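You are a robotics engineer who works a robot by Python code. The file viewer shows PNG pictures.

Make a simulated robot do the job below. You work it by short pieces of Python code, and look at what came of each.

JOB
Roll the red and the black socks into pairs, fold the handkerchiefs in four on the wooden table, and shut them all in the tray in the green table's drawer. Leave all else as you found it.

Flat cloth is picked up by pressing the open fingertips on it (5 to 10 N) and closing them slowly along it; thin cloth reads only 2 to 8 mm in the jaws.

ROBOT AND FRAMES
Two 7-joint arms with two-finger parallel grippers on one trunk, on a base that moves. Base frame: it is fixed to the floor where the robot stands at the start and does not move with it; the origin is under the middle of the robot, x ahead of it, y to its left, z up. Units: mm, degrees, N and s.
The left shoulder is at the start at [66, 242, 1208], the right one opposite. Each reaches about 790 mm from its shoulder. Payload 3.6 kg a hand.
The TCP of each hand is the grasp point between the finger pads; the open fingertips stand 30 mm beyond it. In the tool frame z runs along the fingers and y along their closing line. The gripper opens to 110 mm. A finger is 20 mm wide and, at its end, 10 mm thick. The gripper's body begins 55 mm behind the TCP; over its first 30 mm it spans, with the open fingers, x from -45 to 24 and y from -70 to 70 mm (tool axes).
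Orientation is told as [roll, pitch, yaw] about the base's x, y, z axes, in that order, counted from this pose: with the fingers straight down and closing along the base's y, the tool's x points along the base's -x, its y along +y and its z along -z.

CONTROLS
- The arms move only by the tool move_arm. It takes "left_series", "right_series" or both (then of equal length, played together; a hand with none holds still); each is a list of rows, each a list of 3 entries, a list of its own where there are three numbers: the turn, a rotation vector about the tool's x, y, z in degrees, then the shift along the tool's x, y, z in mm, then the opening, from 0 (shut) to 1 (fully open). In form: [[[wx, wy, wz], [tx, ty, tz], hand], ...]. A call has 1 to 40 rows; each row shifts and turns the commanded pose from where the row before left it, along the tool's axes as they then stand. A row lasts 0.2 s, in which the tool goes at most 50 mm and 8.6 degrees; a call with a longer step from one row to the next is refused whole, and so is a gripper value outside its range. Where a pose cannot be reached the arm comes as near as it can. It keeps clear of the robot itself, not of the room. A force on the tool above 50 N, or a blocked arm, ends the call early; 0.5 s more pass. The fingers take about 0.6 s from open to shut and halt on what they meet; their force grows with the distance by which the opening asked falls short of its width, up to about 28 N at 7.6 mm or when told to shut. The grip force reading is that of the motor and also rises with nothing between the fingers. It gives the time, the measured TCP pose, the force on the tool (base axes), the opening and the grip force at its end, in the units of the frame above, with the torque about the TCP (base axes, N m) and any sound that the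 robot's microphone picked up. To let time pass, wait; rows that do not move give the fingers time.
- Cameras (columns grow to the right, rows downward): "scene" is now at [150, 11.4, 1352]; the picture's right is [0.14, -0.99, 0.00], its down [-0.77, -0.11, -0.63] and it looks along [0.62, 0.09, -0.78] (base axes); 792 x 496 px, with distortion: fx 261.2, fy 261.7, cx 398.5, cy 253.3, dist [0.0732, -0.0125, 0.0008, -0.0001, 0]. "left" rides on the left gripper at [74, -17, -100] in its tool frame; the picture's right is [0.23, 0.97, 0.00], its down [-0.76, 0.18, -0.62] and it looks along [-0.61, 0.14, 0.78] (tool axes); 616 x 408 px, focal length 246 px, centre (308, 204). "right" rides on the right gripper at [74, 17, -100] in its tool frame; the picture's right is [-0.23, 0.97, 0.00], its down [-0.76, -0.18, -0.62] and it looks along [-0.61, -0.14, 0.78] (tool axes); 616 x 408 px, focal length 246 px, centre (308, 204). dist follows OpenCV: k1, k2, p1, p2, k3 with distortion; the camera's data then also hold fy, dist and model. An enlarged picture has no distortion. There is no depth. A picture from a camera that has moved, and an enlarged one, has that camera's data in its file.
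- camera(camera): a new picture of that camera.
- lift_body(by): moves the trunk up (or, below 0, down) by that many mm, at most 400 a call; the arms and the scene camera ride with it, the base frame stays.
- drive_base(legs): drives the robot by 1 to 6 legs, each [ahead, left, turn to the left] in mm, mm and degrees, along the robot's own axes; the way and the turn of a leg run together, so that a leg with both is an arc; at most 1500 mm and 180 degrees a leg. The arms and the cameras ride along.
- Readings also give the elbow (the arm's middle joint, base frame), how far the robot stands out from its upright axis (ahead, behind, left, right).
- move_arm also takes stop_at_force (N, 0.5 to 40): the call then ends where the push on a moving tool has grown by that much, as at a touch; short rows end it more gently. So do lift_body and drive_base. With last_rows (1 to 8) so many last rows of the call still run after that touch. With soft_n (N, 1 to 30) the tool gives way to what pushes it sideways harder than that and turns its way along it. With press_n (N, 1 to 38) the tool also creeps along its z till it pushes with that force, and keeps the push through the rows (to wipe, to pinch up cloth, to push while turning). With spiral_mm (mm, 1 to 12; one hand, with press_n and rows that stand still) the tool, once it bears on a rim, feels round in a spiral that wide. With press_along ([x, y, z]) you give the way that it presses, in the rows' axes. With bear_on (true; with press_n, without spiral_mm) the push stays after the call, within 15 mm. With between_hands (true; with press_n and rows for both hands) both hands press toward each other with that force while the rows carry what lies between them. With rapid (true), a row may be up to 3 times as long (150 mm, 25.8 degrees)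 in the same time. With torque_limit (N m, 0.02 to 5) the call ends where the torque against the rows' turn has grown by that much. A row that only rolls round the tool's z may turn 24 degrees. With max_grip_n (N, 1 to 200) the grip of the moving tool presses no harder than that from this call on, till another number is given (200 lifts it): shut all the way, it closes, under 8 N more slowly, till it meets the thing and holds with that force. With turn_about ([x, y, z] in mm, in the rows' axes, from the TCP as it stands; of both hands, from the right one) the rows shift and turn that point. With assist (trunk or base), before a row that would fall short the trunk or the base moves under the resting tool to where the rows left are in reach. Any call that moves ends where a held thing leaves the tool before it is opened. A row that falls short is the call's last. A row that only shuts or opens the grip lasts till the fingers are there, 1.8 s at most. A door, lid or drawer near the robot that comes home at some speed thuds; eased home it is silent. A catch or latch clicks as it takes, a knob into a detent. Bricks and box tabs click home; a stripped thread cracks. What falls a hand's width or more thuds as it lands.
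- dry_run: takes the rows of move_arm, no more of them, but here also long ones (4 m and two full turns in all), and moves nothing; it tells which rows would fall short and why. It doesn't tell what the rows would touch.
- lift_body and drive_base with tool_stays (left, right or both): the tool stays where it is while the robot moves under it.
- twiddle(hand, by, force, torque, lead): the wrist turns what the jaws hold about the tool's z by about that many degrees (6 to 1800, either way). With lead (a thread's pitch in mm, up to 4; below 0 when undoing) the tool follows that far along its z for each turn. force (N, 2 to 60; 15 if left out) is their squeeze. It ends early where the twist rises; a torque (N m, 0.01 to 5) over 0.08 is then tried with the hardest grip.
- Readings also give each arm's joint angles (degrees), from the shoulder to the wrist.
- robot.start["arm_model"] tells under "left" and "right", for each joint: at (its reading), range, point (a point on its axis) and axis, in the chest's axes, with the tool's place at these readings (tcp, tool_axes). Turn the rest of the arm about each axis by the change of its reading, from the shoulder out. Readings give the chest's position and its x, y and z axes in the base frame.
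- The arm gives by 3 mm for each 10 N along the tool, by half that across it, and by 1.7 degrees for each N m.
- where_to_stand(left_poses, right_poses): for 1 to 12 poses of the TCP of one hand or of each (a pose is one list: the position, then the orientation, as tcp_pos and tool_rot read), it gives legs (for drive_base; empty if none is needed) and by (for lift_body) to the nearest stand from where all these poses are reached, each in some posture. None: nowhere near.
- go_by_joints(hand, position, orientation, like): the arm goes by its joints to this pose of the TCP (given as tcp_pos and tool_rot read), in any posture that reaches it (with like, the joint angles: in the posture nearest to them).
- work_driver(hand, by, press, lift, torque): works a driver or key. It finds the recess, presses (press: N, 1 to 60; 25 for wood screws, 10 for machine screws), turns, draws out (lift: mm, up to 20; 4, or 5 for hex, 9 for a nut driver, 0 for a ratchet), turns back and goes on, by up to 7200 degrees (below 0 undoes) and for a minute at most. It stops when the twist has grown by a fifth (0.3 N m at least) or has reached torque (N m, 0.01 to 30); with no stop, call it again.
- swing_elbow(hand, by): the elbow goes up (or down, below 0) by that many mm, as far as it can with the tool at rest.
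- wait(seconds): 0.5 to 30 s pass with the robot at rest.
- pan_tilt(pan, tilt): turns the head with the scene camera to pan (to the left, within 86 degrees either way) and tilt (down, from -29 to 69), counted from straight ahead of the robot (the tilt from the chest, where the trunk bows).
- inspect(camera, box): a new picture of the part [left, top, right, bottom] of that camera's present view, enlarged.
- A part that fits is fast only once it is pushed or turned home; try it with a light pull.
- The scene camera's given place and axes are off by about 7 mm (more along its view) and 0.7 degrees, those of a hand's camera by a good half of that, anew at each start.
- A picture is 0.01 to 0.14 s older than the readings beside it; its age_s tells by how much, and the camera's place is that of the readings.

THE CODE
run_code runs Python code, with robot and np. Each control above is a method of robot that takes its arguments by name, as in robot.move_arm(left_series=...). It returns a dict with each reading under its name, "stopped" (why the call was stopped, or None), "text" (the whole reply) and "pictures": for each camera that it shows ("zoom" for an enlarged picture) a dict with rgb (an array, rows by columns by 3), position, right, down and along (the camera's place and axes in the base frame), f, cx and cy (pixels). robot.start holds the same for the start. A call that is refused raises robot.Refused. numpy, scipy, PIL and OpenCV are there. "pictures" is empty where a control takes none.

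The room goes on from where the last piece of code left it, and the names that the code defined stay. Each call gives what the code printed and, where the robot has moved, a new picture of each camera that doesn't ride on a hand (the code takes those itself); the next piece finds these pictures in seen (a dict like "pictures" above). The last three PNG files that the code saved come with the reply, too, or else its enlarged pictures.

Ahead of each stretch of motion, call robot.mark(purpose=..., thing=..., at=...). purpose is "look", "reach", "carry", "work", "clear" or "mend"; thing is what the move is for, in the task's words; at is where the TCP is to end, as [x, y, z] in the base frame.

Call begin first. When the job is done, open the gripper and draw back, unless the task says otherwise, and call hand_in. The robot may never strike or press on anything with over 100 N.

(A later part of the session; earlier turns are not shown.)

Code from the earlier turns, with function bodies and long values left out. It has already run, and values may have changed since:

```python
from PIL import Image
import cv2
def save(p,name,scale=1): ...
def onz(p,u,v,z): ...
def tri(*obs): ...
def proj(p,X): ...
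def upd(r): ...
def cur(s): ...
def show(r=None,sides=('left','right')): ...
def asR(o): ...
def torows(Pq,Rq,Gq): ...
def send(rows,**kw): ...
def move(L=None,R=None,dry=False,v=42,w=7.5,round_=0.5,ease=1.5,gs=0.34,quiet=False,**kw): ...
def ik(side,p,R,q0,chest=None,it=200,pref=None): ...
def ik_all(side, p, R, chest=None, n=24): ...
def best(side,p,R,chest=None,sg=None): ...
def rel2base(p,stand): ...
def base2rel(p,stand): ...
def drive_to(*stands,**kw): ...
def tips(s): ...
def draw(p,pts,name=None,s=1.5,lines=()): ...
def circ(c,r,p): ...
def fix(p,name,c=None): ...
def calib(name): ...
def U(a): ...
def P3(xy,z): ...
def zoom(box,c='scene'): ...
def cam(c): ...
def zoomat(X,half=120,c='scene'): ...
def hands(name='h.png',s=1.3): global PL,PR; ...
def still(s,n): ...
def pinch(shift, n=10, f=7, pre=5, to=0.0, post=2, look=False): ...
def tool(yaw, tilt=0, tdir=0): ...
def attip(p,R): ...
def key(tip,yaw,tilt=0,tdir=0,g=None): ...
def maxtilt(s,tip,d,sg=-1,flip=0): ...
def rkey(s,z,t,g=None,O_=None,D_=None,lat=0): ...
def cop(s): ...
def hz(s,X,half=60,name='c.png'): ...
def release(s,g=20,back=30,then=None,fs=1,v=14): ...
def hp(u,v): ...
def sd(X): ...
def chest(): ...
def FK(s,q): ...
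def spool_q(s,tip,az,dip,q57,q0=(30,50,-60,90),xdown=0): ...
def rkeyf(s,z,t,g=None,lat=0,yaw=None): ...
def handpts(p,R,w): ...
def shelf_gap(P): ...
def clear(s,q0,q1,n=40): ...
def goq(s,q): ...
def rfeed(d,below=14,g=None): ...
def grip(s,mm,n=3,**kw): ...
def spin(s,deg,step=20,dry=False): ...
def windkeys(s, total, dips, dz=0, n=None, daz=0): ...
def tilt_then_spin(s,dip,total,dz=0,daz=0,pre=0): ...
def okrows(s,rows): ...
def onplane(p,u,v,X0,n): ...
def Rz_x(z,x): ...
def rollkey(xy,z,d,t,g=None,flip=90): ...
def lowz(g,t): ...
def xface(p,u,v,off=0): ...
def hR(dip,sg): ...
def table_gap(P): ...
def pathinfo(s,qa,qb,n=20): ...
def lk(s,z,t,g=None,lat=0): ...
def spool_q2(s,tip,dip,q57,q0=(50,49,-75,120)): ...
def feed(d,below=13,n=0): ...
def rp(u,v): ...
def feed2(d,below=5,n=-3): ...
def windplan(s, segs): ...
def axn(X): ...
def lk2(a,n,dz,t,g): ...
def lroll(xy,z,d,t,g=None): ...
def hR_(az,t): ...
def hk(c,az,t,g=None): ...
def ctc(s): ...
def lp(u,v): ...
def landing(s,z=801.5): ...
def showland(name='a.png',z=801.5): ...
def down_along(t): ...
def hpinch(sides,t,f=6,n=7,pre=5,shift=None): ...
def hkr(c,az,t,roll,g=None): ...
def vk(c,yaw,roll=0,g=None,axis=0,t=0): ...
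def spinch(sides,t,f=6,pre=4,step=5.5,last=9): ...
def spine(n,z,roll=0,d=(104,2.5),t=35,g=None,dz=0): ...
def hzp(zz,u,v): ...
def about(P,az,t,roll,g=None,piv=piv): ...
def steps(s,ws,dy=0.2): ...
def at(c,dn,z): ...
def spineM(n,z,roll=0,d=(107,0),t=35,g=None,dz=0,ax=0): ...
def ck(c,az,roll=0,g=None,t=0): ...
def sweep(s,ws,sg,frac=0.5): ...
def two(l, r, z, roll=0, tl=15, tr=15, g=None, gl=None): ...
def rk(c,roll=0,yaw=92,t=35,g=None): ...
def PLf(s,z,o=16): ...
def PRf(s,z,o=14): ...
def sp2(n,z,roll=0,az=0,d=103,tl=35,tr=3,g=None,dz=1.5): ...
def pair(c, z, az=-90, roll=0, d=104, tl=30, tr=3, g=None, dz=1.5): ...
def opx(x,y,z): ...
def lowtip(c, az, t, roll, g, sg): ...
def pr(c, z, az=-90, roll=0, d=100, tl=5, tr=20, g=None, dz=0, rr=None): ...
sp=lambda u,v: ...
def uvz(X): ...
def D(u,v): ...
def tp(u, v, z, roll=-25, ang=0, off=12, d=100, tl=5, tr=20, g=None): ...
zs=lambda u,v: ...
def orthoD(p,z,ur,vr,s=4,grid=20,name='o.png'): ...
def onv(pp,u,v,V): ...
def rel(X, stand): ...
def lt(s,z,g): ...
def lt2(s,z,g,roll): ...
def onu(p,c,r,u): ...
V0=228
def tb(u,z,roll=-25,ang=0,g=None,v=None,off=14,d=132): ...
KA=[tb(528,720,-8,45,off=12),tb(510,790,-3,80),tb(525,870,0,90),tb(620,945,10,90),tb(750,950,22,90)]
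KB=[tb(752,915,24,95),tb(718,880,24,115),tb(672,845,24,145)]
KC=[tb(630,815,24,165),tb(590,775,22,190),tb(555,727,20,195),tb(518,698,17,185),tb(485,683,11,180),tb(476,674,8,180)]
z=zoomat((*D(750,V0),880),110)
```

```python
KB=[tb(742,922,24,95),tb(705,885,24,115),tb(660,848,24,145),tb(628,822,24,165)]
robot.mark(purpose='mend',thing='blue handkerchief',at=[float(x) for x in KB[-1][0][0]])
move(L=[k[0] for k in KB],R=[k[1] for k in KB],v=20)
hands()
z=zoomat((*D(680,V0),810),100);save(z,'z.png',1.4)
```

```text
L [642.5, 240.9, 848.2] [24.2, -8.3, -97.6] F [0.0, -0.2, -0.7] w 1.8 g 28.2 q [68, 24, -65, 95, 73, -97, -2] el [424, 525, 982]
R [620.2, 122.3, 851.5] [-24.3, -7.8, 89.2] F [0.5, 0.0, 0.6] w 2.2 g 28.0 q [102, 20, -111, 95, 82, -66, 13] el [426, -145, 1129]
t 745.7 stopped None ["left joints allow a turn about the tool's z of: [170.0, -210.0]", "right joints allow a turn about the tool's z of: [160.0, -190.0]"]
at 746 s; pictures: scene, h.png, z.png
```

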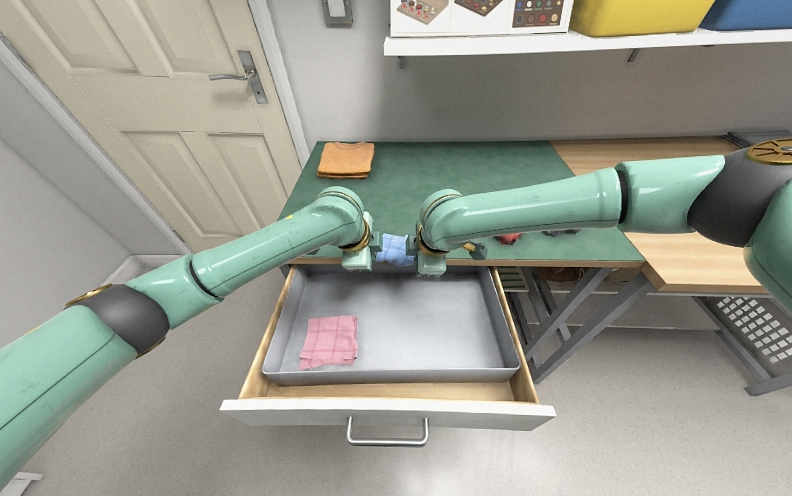

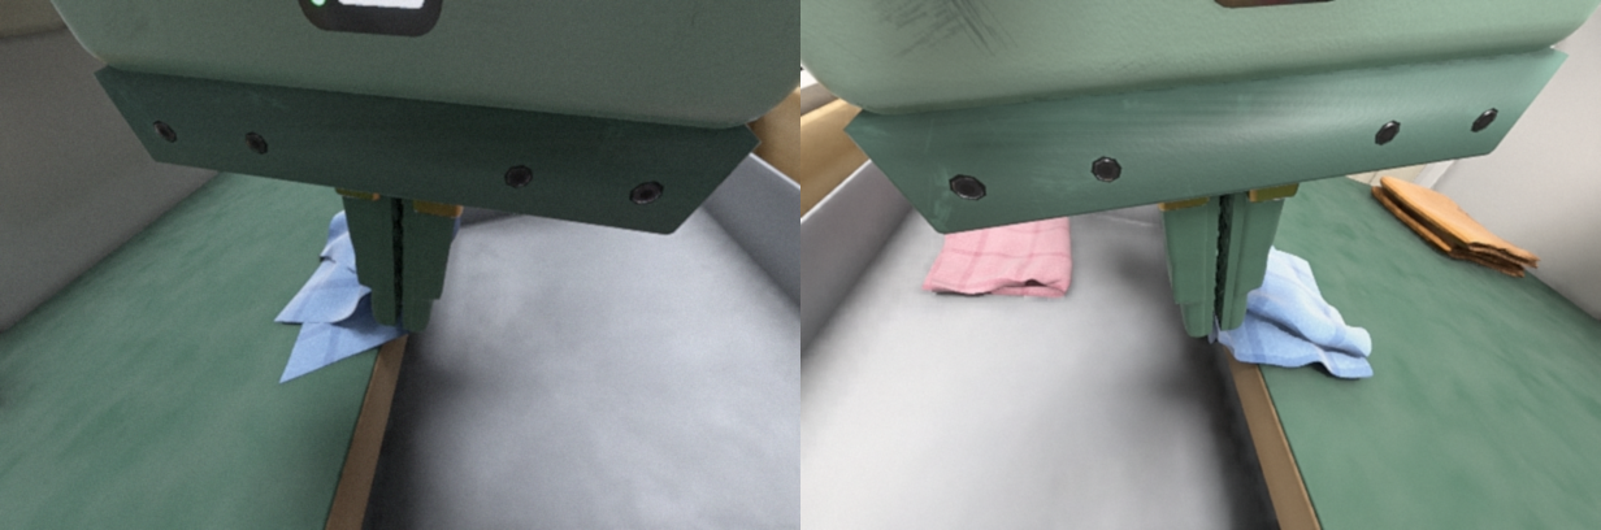

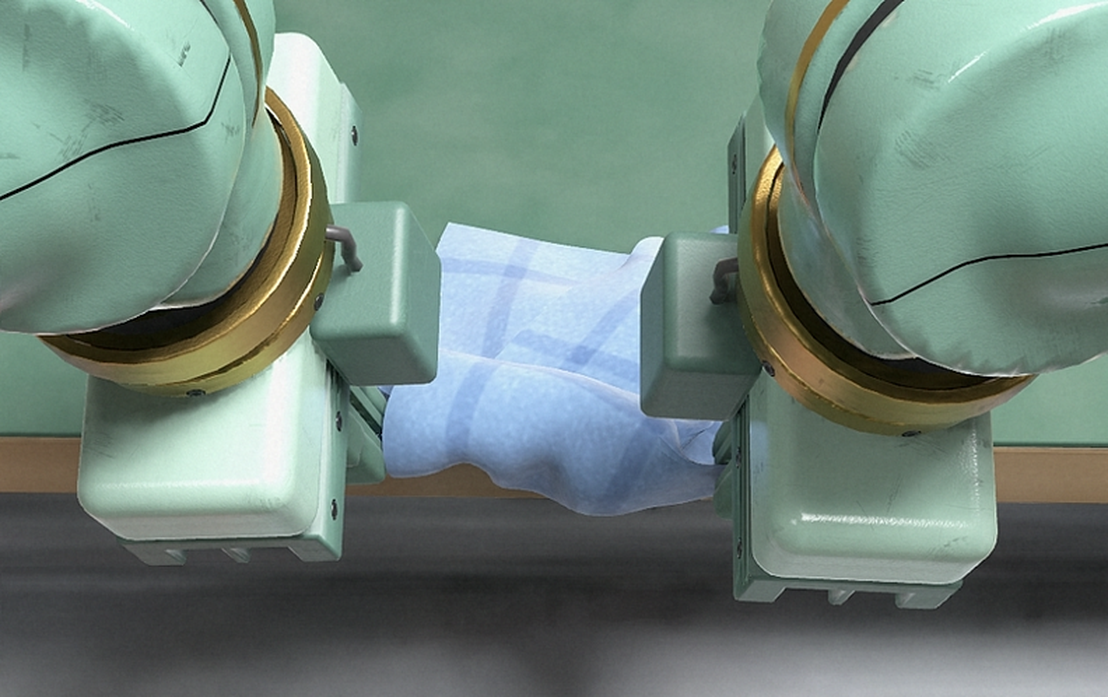

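```python
KC=[tb(598,778,22,195),tb(572,728,20,200),tb(530,700,16,185),tb(488,684,10,180)]
r=move(L=[k[0] for k in KC],R=[k[1] for k in KC],v=20,dry=True)
robot.mark(purpose='mend',thing='blue handkerchief',at=[float(x) for x in KC[-1][0][0]])
move(L=[k[0] for k in KC],R=[k[1] for k in KC],v=20)
hands()
z=zoomat((*D(540,V0),670),100);save(z,'z.png',1.4)
```

```text
12 rows: every row is in reach
L [509.3, 251.1, 714.8] [10.1, -9.0, -95.8] F [0.0, -0.2, -0.5] w 1.8 g 28.4 q [51, 28, -72, 102, 68, -92, 4] el [365, 549, 921]
R [486.9, 131.3, 715.1] [-9.9, -7.4, 86.9] F [0.6, -0.2, 0.4] w 2.2 g 28.2 q [87, 18, -118, 101, 73, -64, 25] el [415, -138, 1048]
t 748.6 stopped None ["left joints allow a turn about the tool's z of: [190.0, -200.0]", "right joints allow a turn about the tool's z of: [160.0, -210.0]"]
at 749 s; pictures: scene, h.png, z.png
```

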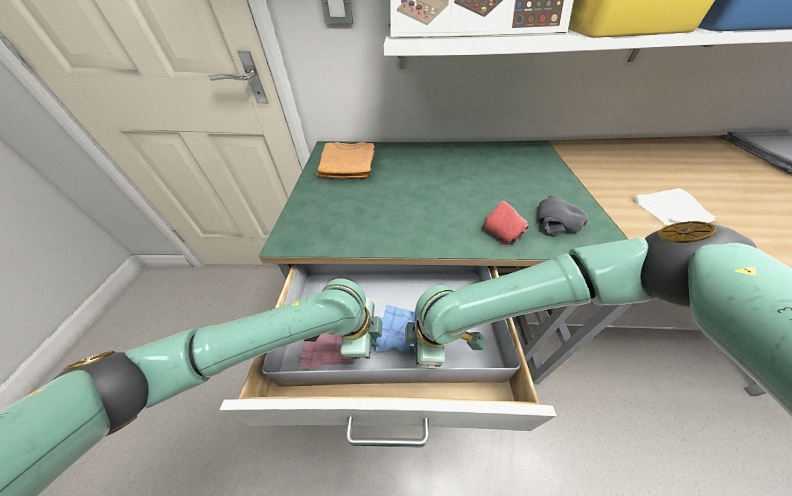

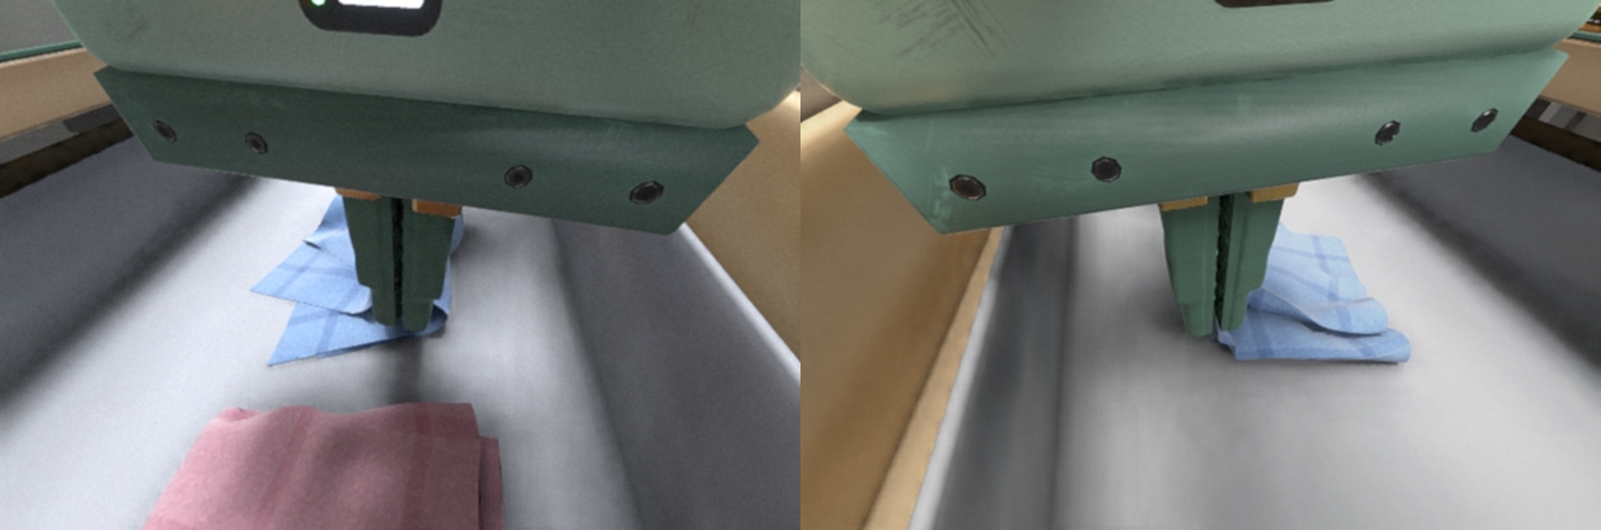

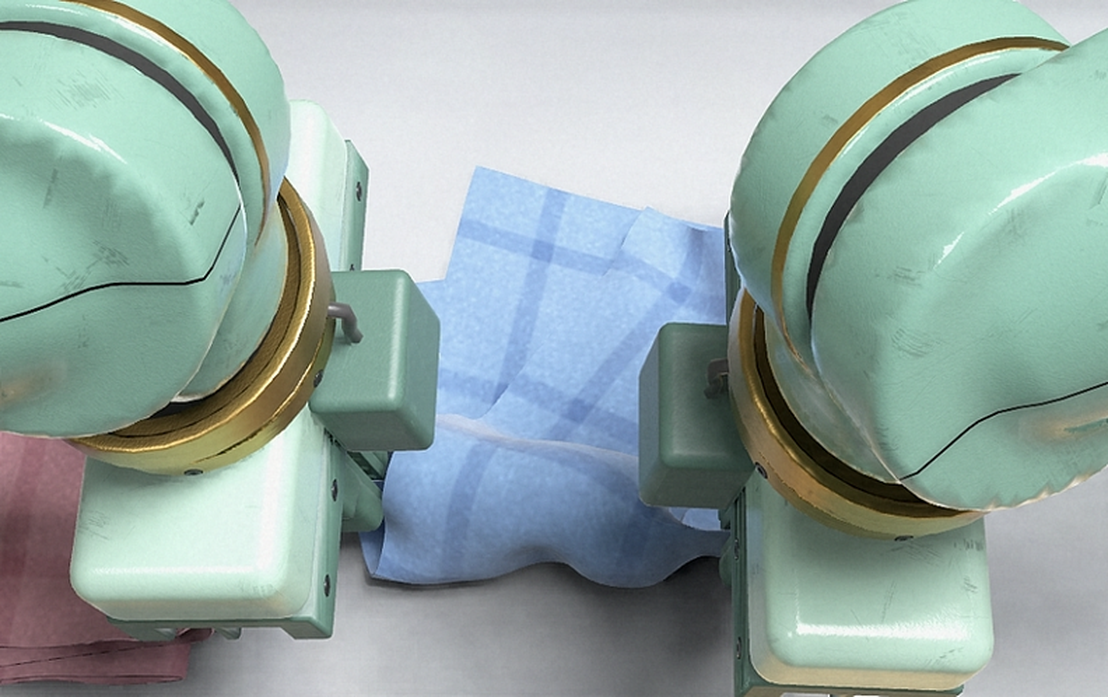

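```python
KD=[tb(474,682,8,180,off=8),tb(465,674,7,180,off=4)]
for k in KD:
    for h in k:
        Q=np.array([uvz(p) for p in handpts(h[0],h[1],10)]);i=np.argmin(Q[:,0]);print(Q[i].round(),end=' ')
print()
r=move(L=[k[0] for k in KD],R=[k[1] for k in KD],v=10,dry=True)
robot.mark(purpose='mend',thing='blue handkerchief',at=[float(x) for x in KD[-1][0][0]])
move(L=[k[0] for k in KD],R=[k[1] for k in KD],v=10,stop_at_force=5)
hands()
z=zoomat((*D(520,V0),670),100);save(z,'z.png',1.4)
zl=hz('left',(*D(520,260),668),70,'b.png')
```

```text
[388. 260. 808.] [380. 198. 807.] [379. 260. 801.] [375. 198. 801.] 
5 rows: every row is in reach
L [484.6, 253.1, 705.6] [7.0, -8.8, -95.6] F [-0.2, 0.0, 0.1] w 1.8 g 28.4 q [50, 29, -73, 104, 70, -94, 6] el [359, 553, 917]
R [470.5, 133.3, 704.6] [-7.5, -7.9, 86.6] F [0.7, -0.3, 1.3] w 2.2 g 27.8 q [85, 19, -119, 102, 73, -64, 25] el [413, -138, 1039]
t 750.4 stopped None ["left joints allow a turn about the tool's z of: [190.0, -200.0]", "right joints allow a turn about the tool's z of: [150.0, -210.0]"]
at 750 s; pictures: scene, h.png, z.png, b.png
```

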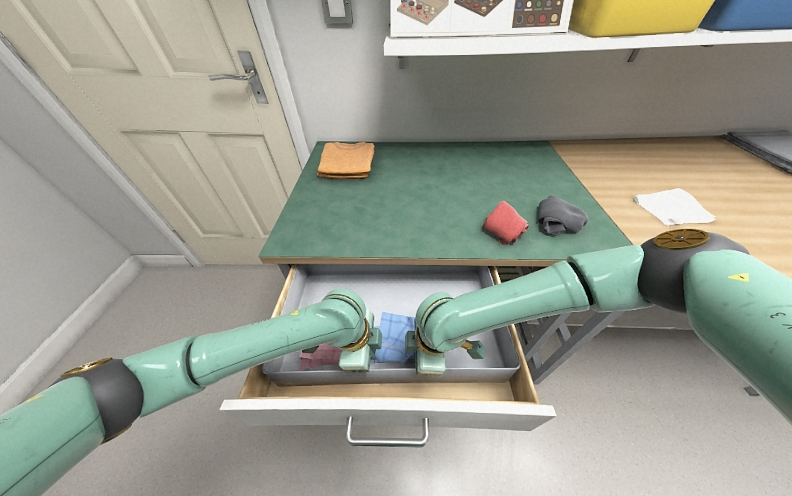

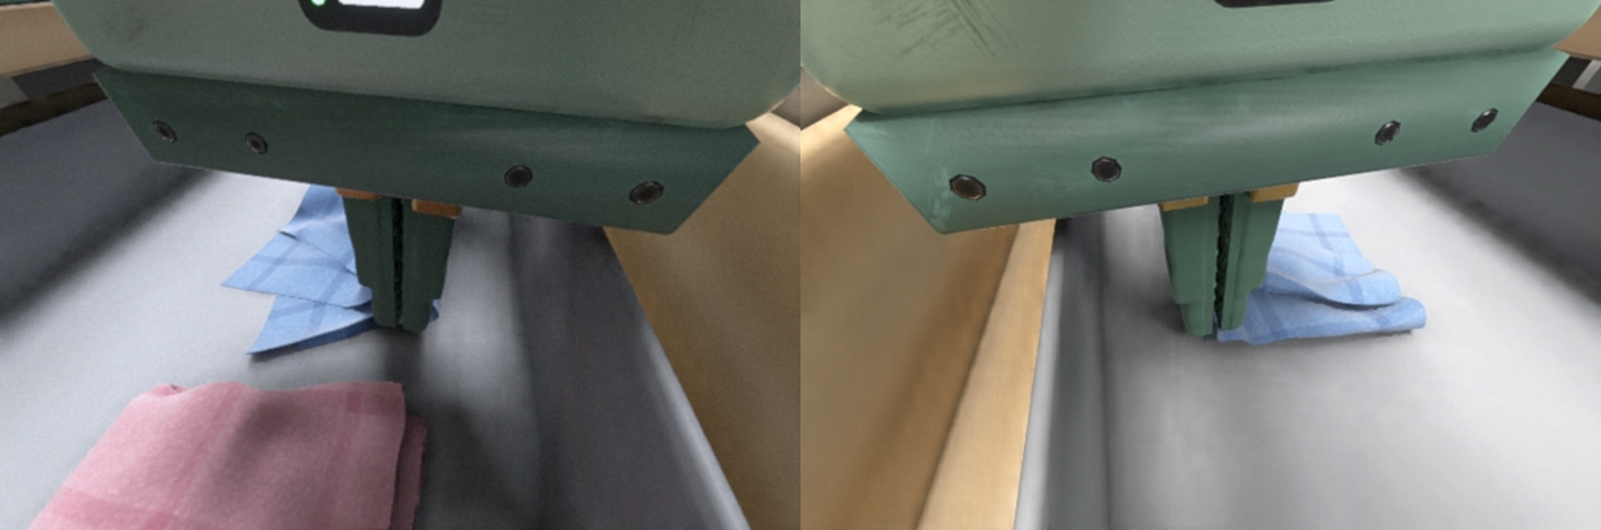

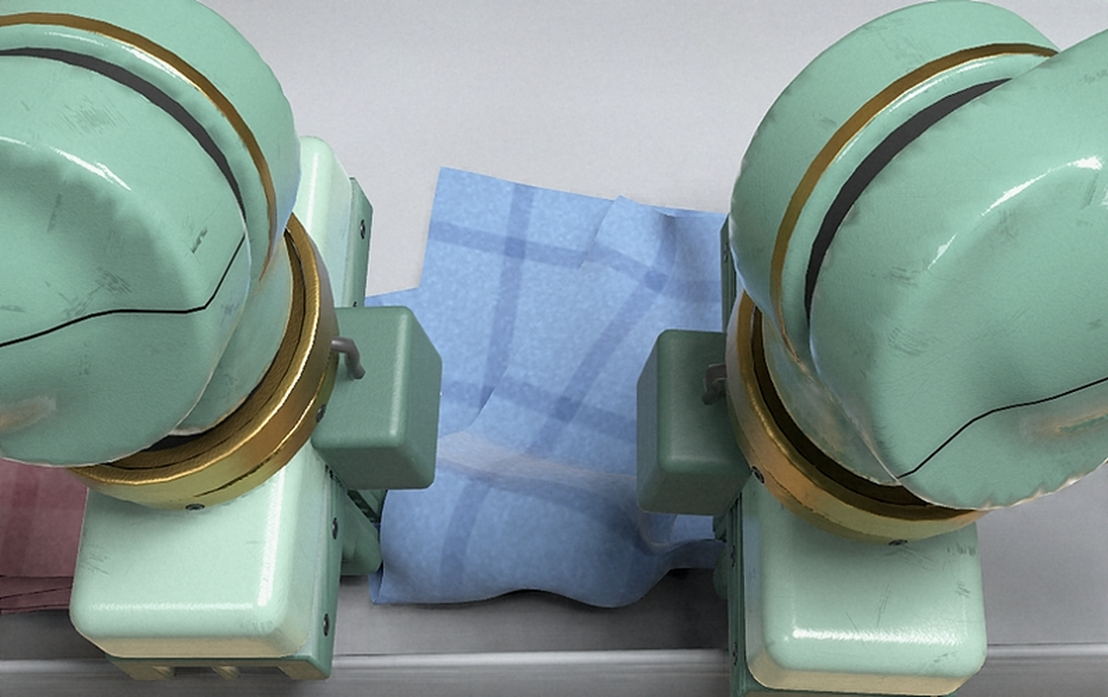

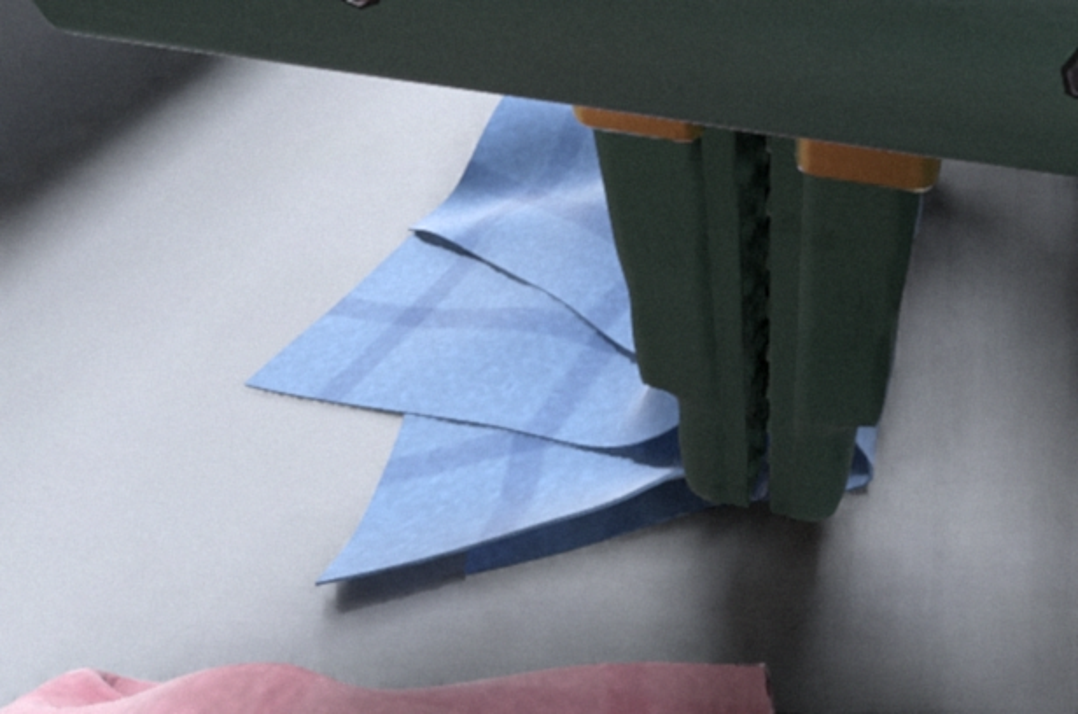

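```python
for nm,px,zz_ in (('inner top',(247,385),664),('inner bot',(317,584),669),('outer bot',(465,575),663),('outer top',(411,231),668),('spine left',(868,486),668)):
    print(nm,uvz(onz(*hzp(zl,*px),zz_)))
print(tri(hzp(zl,247,385),(z,441/1.4,167/1.4)),uvz(tri(hzp(zl,247,385),(z,441/1.4,167/1.4))[0]))
X,e=tri(hzp(zl,411,231),(z,619/1.4,196/1.4));print(uvz(X),e)
zr=hz('right',(*D(520,190),668),70,'a.png')
orthoD(z,666,(420,640),(120,340),s=4,grid=20,name='o.png')
```

```text
inner top [580.2 272.1 664. ]
inner bot [533.6 315.  669. ]
outer bot [514.5 306.3 663. ]
outer top [568.3 222.7 668. ]
spine left [452.1 282.7 668. ]
(array([606.8, 220.3, 655.9]), [0.7, 0.7]) [588.6 265.2 655.9]
[578.2 209.7 657.8] [0.9, 0.9]
at 750 s; pictures: a.png, o.png
```

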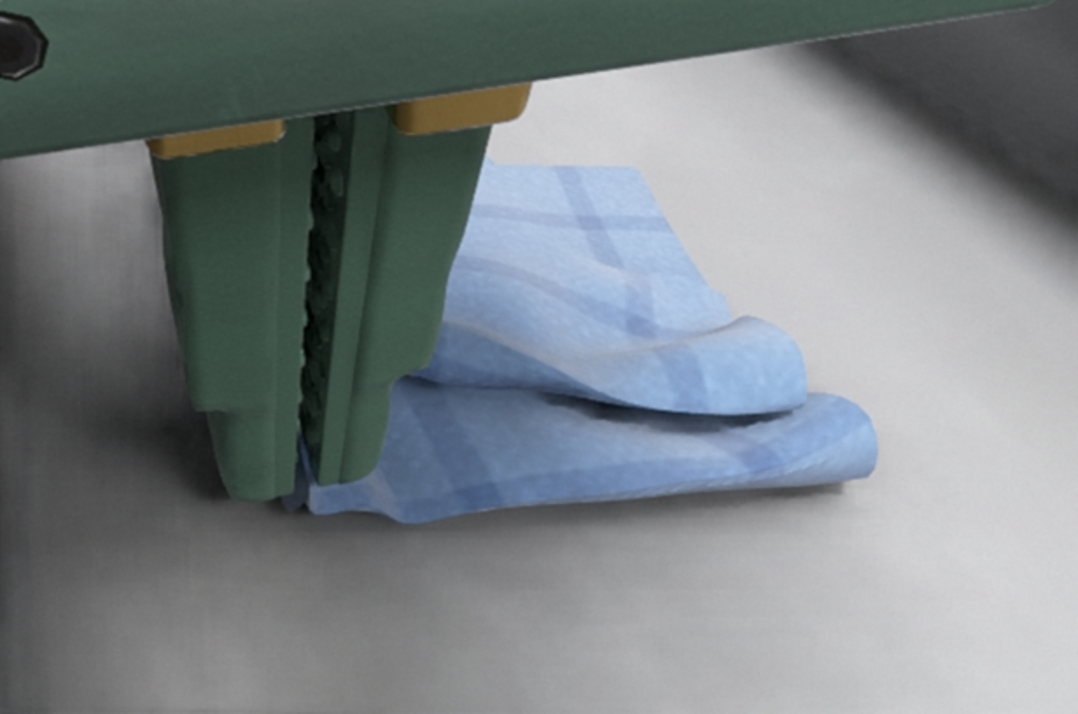

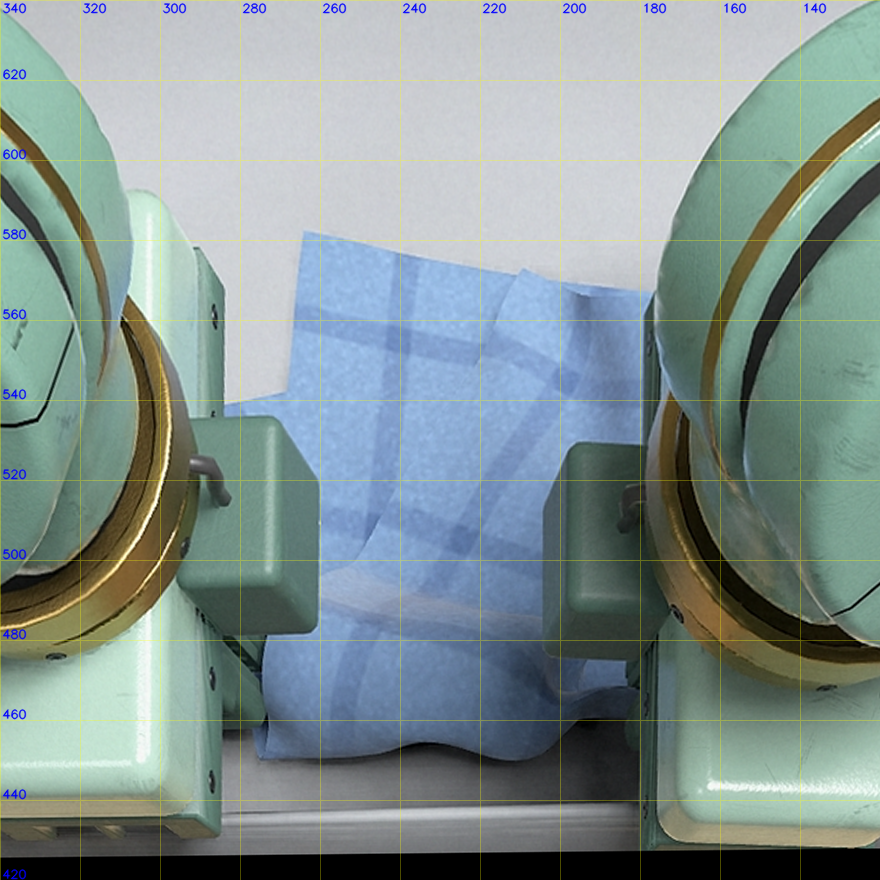

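```python
import linecache
KE=[tb(485,720,6,135,off=8),tb(505,800,0,95),tb(480,900,-6,90),tb(450,975,-10,90,v=208)]
r=move(L=[k[0] for k in KE],R=[k[1] for k in KE],v=[20,28,34,34],dry=True)
TE=-4.75;e1=U(TE);e2=U(TE+90);E0=np.array([522.5,-850,0.])
def T(a,b,z=0.): return E0+a*e1+b*e2+np.array([0,0,z])
def abz(X): X=np.array(X,float)-E0;return np.array([X@e1,X@e2,X[2]]).round(1)
if 'every row is in reach' in r['text']:
    robot.mark(purpose='mend',thing='blue handkerchief',at=[float(x) for x in KE[-1][0][0]])
    move(L=[k[0] for k in KE],R=[k[1] for k in KE],v=[20,28,34,34])
    robot.mark(purpose='mend',thing='blue handkerchief',at=[float(x) for x in T(130,60,1000)])
    r=drive_to((100,-200,-4.5),(205,-500,TE),(*T(-280,0)[:2],TE))
    print(abz(ctc('left')),abz(ctc('right')))
```

```text
13 rows: every row is in reach
L [472.9, 234.4, 998.7] [-9.9, -8.9, -92.6] F [-0.3, 0.0, -0.5] w 1.8 g 27.7 q [94, 28, -73, 111, 141, -120, 36] el [461, 538, 1109]
R [465.8, 111.9, 1013.0] [10.2, -8.0, 84.3] F [0.7, 0.2, 0.1] w 2.2 g 27.7 q [123, 28, -104, 110, 145, -89, 13] el [391, -184, 1237]
t 753.4 stopped None ["left joints allow a turn about the tool's z of: [240.0, -190.0]", "right joints allow a turn about the tool's z of: [190.0, -240.0]"]
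L [667.9, -797.4, 998.4] [-9.9, -9.0, -93.1] F [-0.4, 0.0, -0.6] w 1.8 g 27.8 q [94, 28, -73, 111, 141, -120, 36] el [658, -495, 1109]
R [659.7, -919.8, 1012.6] [10.2, -7.9, 83.9] F [0.5, 0.0, 0.4] w 2.2 g 28.3 q [123, 28, -104, 110, 145, -89, 13] el [583, -1216, 1237]
t 759.9 stopped None []
[249.8, -821.2, -4.5] [322.8, -829.7, 1140.2]
[135.2  69.6 967.6] [137.1 -63.9 982. ]
at 760 s; pictures: scene
```

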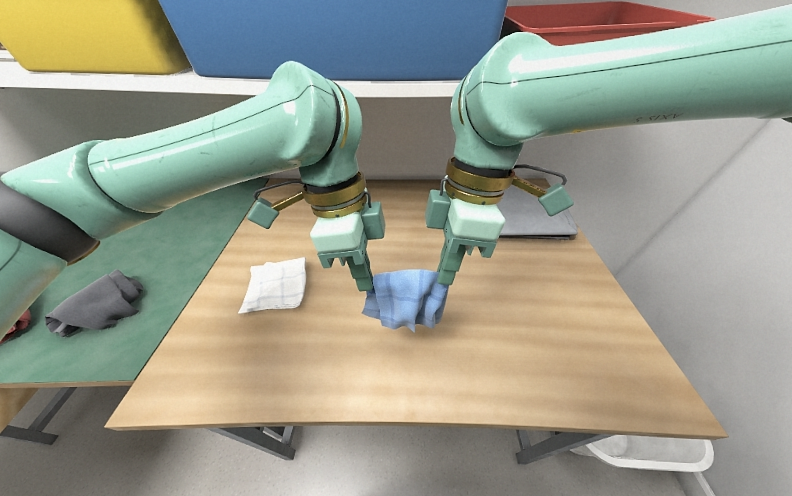

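```python
S=cam('scene');g=S['rgb'].astype(float);pts=[]
for c in range(150,700,50):
    col=g[410:450,c-3:c+4].mean(1);d=col[:,0]-col[:,2]
    lum=col.sum(1);k=np.argmin(np.diff(lum));pts.append((c,410+k+0.5))
    print(c,410+k,abz(onz(S,c,410+k+0.5,800.5)),end=' | ')
def tw(a,b,z,roll=0,ang=90,off=12,d=130,tl=9,tr=8,g=None):
    an=np.radians(ang);da,dz=0.5*off*np.cos(an),0.5*off*np.sin(an);az=-90+TE
    return hkr(T(a-da,b+d/2,z-dz),az,tl,roll,g),hkr(T(a+da,b-d/2,z+dz),az+180,tr,-roll,g)
K=[tw(235,0,950,14),tw(250,0,925,20,95),tw(205,0,885,22,115),tw(150,0,845,22,145),tw(95,0,820,20,170),tw(65,0,811,18,180)]
r=move(L=[k[0] for k in K],R=[k[1] for k in K],v=26,dry=True)
if 'every row is in reach' in r['text']:
    robot.mark(purpose='mend',thing='blue handkerchief',at=[float(x) for x in K[-1][0][0]])
    move(L=[k[0] for k in K],R=[k[1] for k in K],v=26)
    hands()
```

```text
150 425 [ -0.8 388.2 800.5] | 200 423 [ -0.1 315.7 800.5] | 250 426 [ -5.5 238.8 800.5] | 300 421 [ -0.3 164.8 800.5] | 350 421 [ -0.7  87.2 800.5] | 400 421 [ -0.2   9.1 800.5] | 450 422 [ -0.  -68.6 800.5] | 500 424 [  -0.3 -144.8  800.5] | 550 426 [   0.1 -219.3  800.5] | 600 429 [  -0.3 -291.1  800.5] | 650 432 [  -0.4 -360.7  800.5] | 15 rows: every row is in reach
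L [589.0, -797.3, 840.3] [18.1, -8.5, -97.6] F [-0.4, -0.2, 0.1] w 1.8 g 28.4 q [64, 28, -85, 138, 80, -123, 51] el [600, -487, 963]
R [566.5, -913.4, 841.1] [-18.1, -7.6, 87.6] F [0.6, -0.5, 1.7] w 2.2 g 27.5 q [102, 20, -120, 141, 73, -90, 66] el [616, -1181, 1126]
t 765.5 stopped None ["left joints allow a turn about the tool's z of: [230.0, -160.0]", "right joints allow a turn about the tool's z of: [110.0, -270.0]"]
at 765 s; pictures: scene, h.png
```

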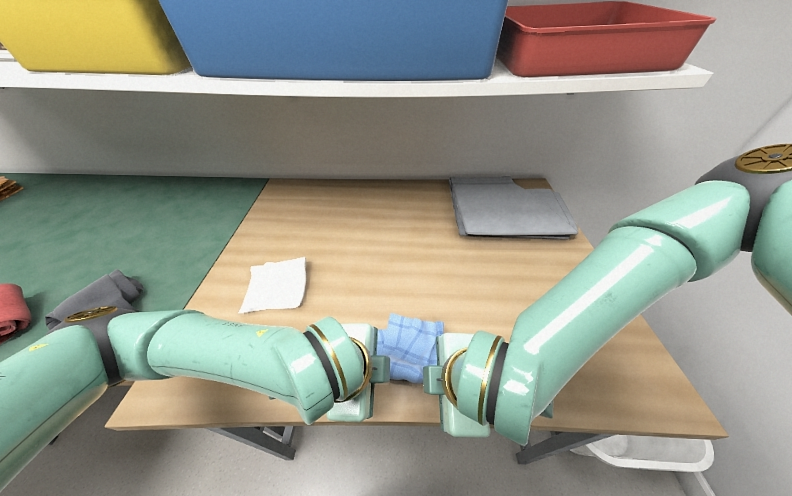

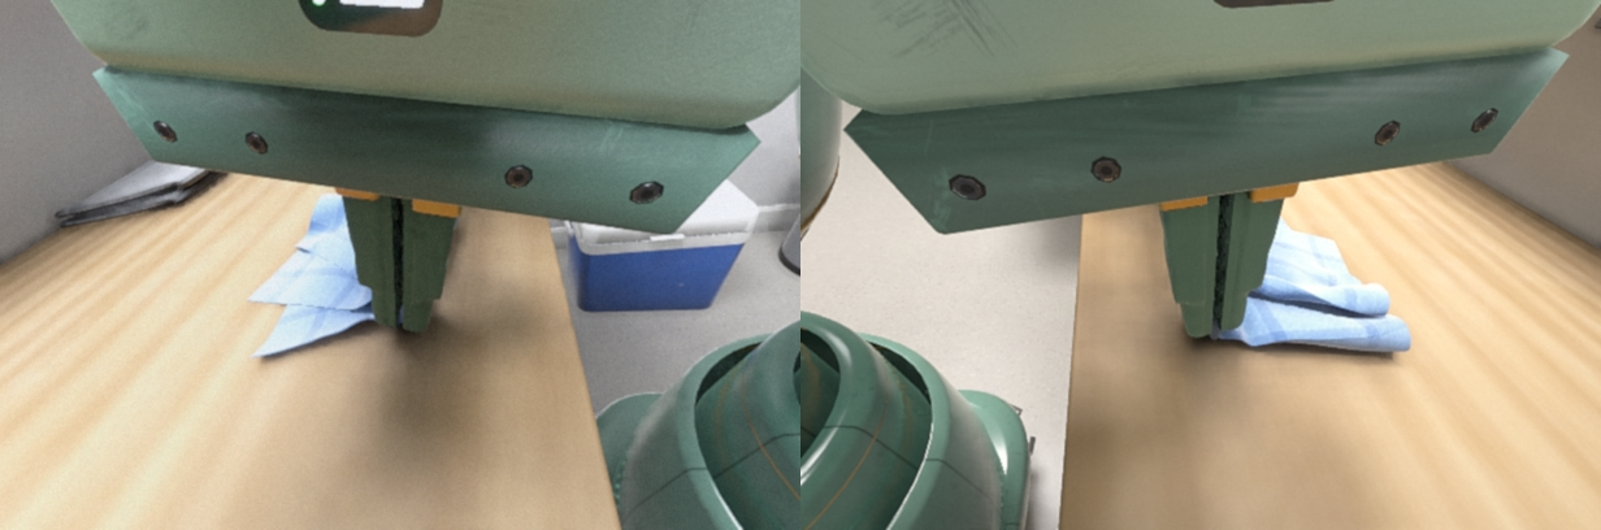

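```python
def orthoT(p,z,ar,br,s=4,grid=20,name='o.png'):
    us=np.arange(ar[1],ar[0],-1/s);vs=np.arange(br[1],br[0],-1/s);V,Uu=np.meshgrid(vs,us)
    P=E0+Uu[...,None]*e1+V[...,None]*e2+np.array([0,0,z]);uv=proj(p,P).astype(np.float32)
    im=cv2.remap(np.ascontiguousarray(p['rgb']),uv[...,0],uv[...,1],cv2.INTER_CUBIC);ov=im.copy()
    gu=range(int(np.ceil(ar[0]/grid))*grid,int(ar[1])+1,grid);gv=range(int(np.ceil(br[0]/grid))*grid,int(br[1])+1,grid)
    for x in gu: r_=int(round((ar[1]-x)*s));cv2.line(ov,(0,r_),(im.shape[1],r_),(255,0,0),1)
    for y in gv: c_=int(round((br[1]-y)*s));cv2.line(ov,(c_,0),(c_,im.shape[0]),(255,0,0),1)
    im=cv2.addWeighted(ov,0.2,im,0.8,0)
    for x in gu: cv2.putText(im,str(x),(2,int(round((ar[1]-x)*s))-2),0,0.4,(0,0,255),1,cv2.LINE_AA)
    for y in gv: cv2.putText(im,str(y),(int(round((br[1]-y)*s))+2,12),0,0.4,(0,0,255),1,cv2.LINE_AA)
    Image.fromarray(im).save(name)
z=zoomat(T(130,0,803),95);orthoT(z,803,(40,220),(-110,110),s=4.5)
zl=hz('left',T(140,30,803),60,'b.png')
```

```text
at 765 s; pictures: o.png, b.png
```

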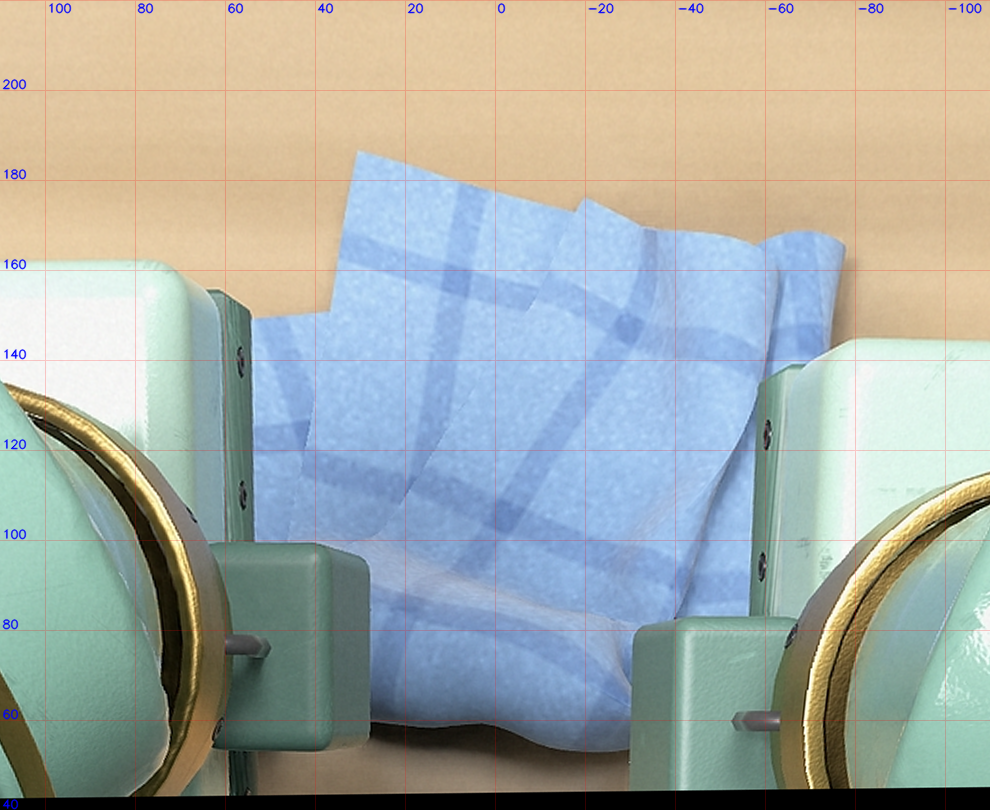

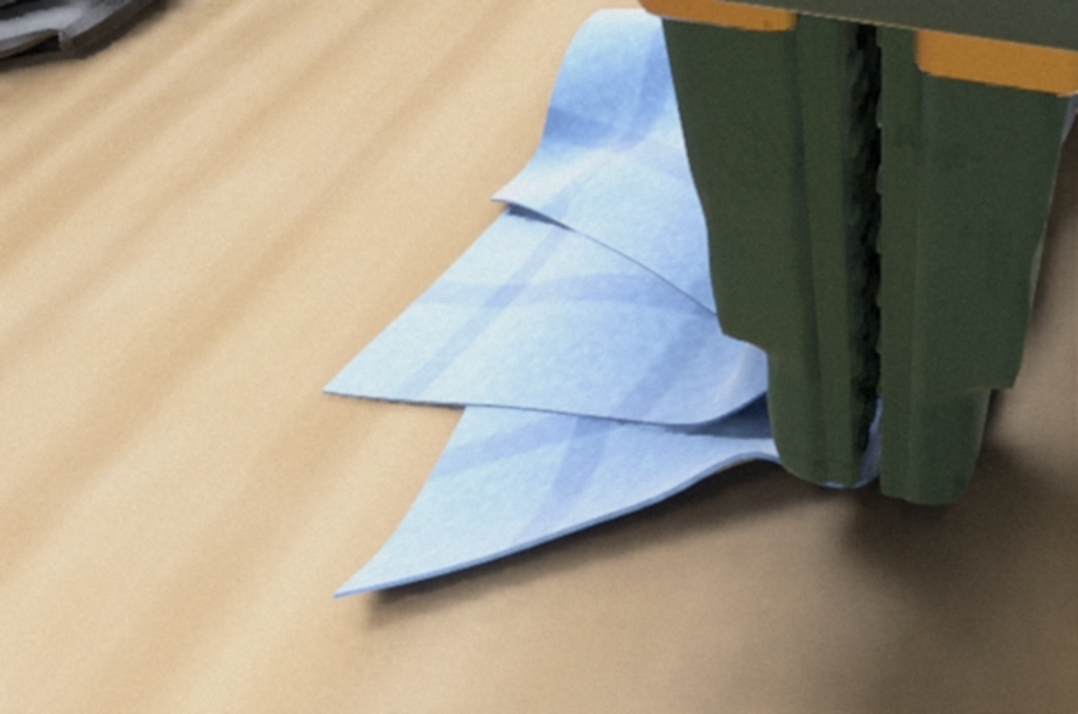

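```python
KL=[hkr(T(62,66,832),-90+TE,9,14,28),vk(T(100,120,865),-112,0,30,t=18),vk(T(150,150,870),-130,0,30,t=22)]
KR=[hkr(T(62,-66,832),90+TE,8,-14,28),vk(T(130,-30,868),150,0,30,t=4),vk(T(174,24,838),209,0,30,t=0)]
r=move(L=KL,R=KR,dry=True,v=[12,30,30],w=8.3)
if 'every row is in reach' in r['text']:
    robot.mark(purpose='clear',thing='blue handkerchief',at=[float(x) for x in KL[0][0]])
    r=send({s:[[[0,0,0],[0,0,-1],12/110],[[0,0,0],[0,0,-1],26/110],[[0,0,0],[0,0,0],26/110]] for s in('left','right')})
    robot.mark(purpose='mend',thing='blue handkerchief',at=[float(x) for x in KR[-1][0]])
    move(L=KL,R=KR,v=[12,30,30],w=8.3,round_=0.4)
    hands()
    Zr=zoomat(T(172,22,802),55,'right');orthoT(Zr,802,(120,220),(-40,90),s=7,grid=10,name='o.png')
```

```text
19 rows: every row is in reach
L [691.8, -704.3, 897.1] [0.3, -21.8, -130.2] F [-0.3, 0.2, -0.6] w 28.8 g 0.1 q [68, 44, -60, 112, 128, -115, -25] el [587, -409, 1016]
R [698.3, -840.5, 868.6] [0.2, 0.1, -150.7] F [0.4, 0.1, 0.5] w 29.2 g 0.0 q [98, 9, -100, 96, 114, -96, -98] el [632, -1117, 1111]
t 770.4 stopped None ["left joints allow a turn about the tool's z of: [180.0, -240.0]", "right joints allow a turn about the tool's z of: [310.0, -80.0]"]
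at 770 s; pictures: scene, h.png, o.png
```

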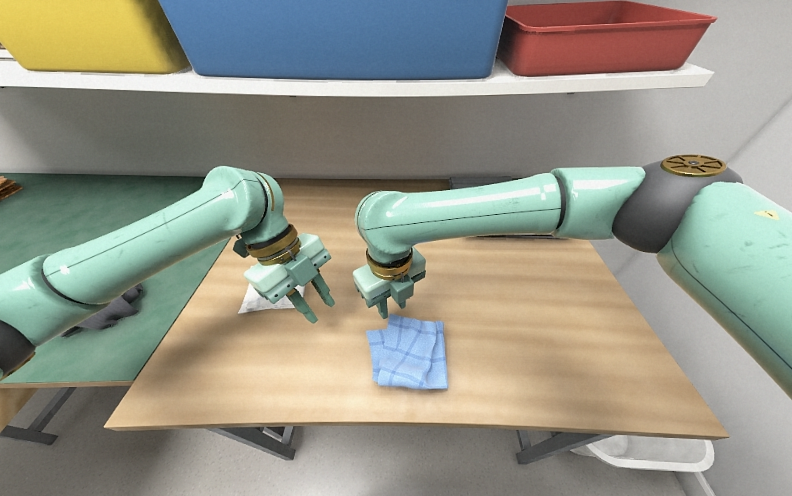

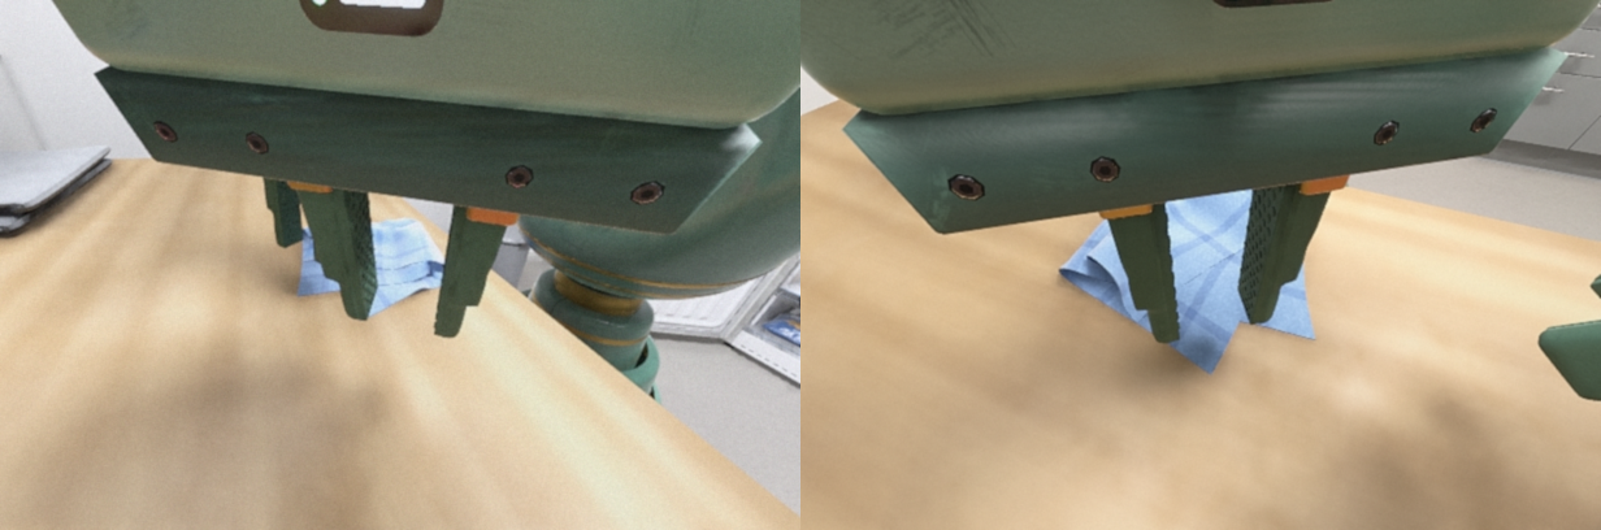

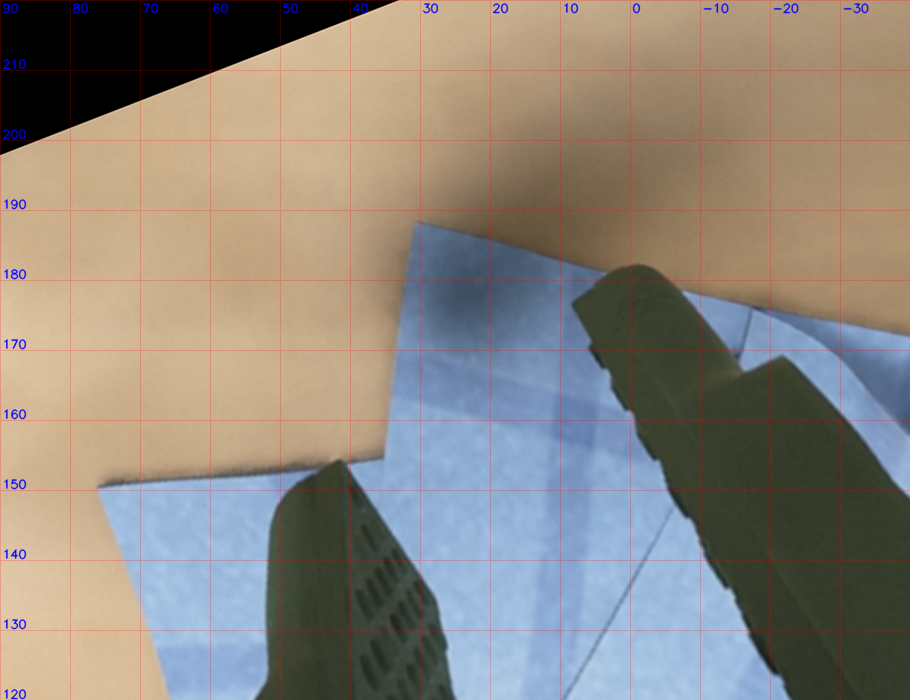

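```python
c1=np.array([176.0,20.0])
KR=[vk(T(*c1,812),209,0,26),vk(T(*c1,803.5),209,0,26)]
robot.mark(purpose='mend',thing='blue handkerchief',at=KR[-1][0].tolist())
move(R=KR,v=[16,8],quiet=True)
r=send({'right':still('right',3)+steps('right',[22,18,14,10,6,0,0,0])},press_n=7);show(r,('right',))
Zr=hz('right',T(*c1,803),35,'r.png');Zl=hz('left',T(*c1,803),45,'l.png')
```

```text
R [699.2, -844.3, 832.1] [-0.1, -0.1, -151.1] F [-0.3, 0.4, 6.4] w 0.0 g 21.4 q [93, 9, -101, 93, 109, -93, -100] el [628, -1118, 1086]
t 774.4 stopped None ["right joints allow a turn about the tool's z of: [300.0, -80.0]"]
at 774 s; pictures: scene, r.png, l.png
```

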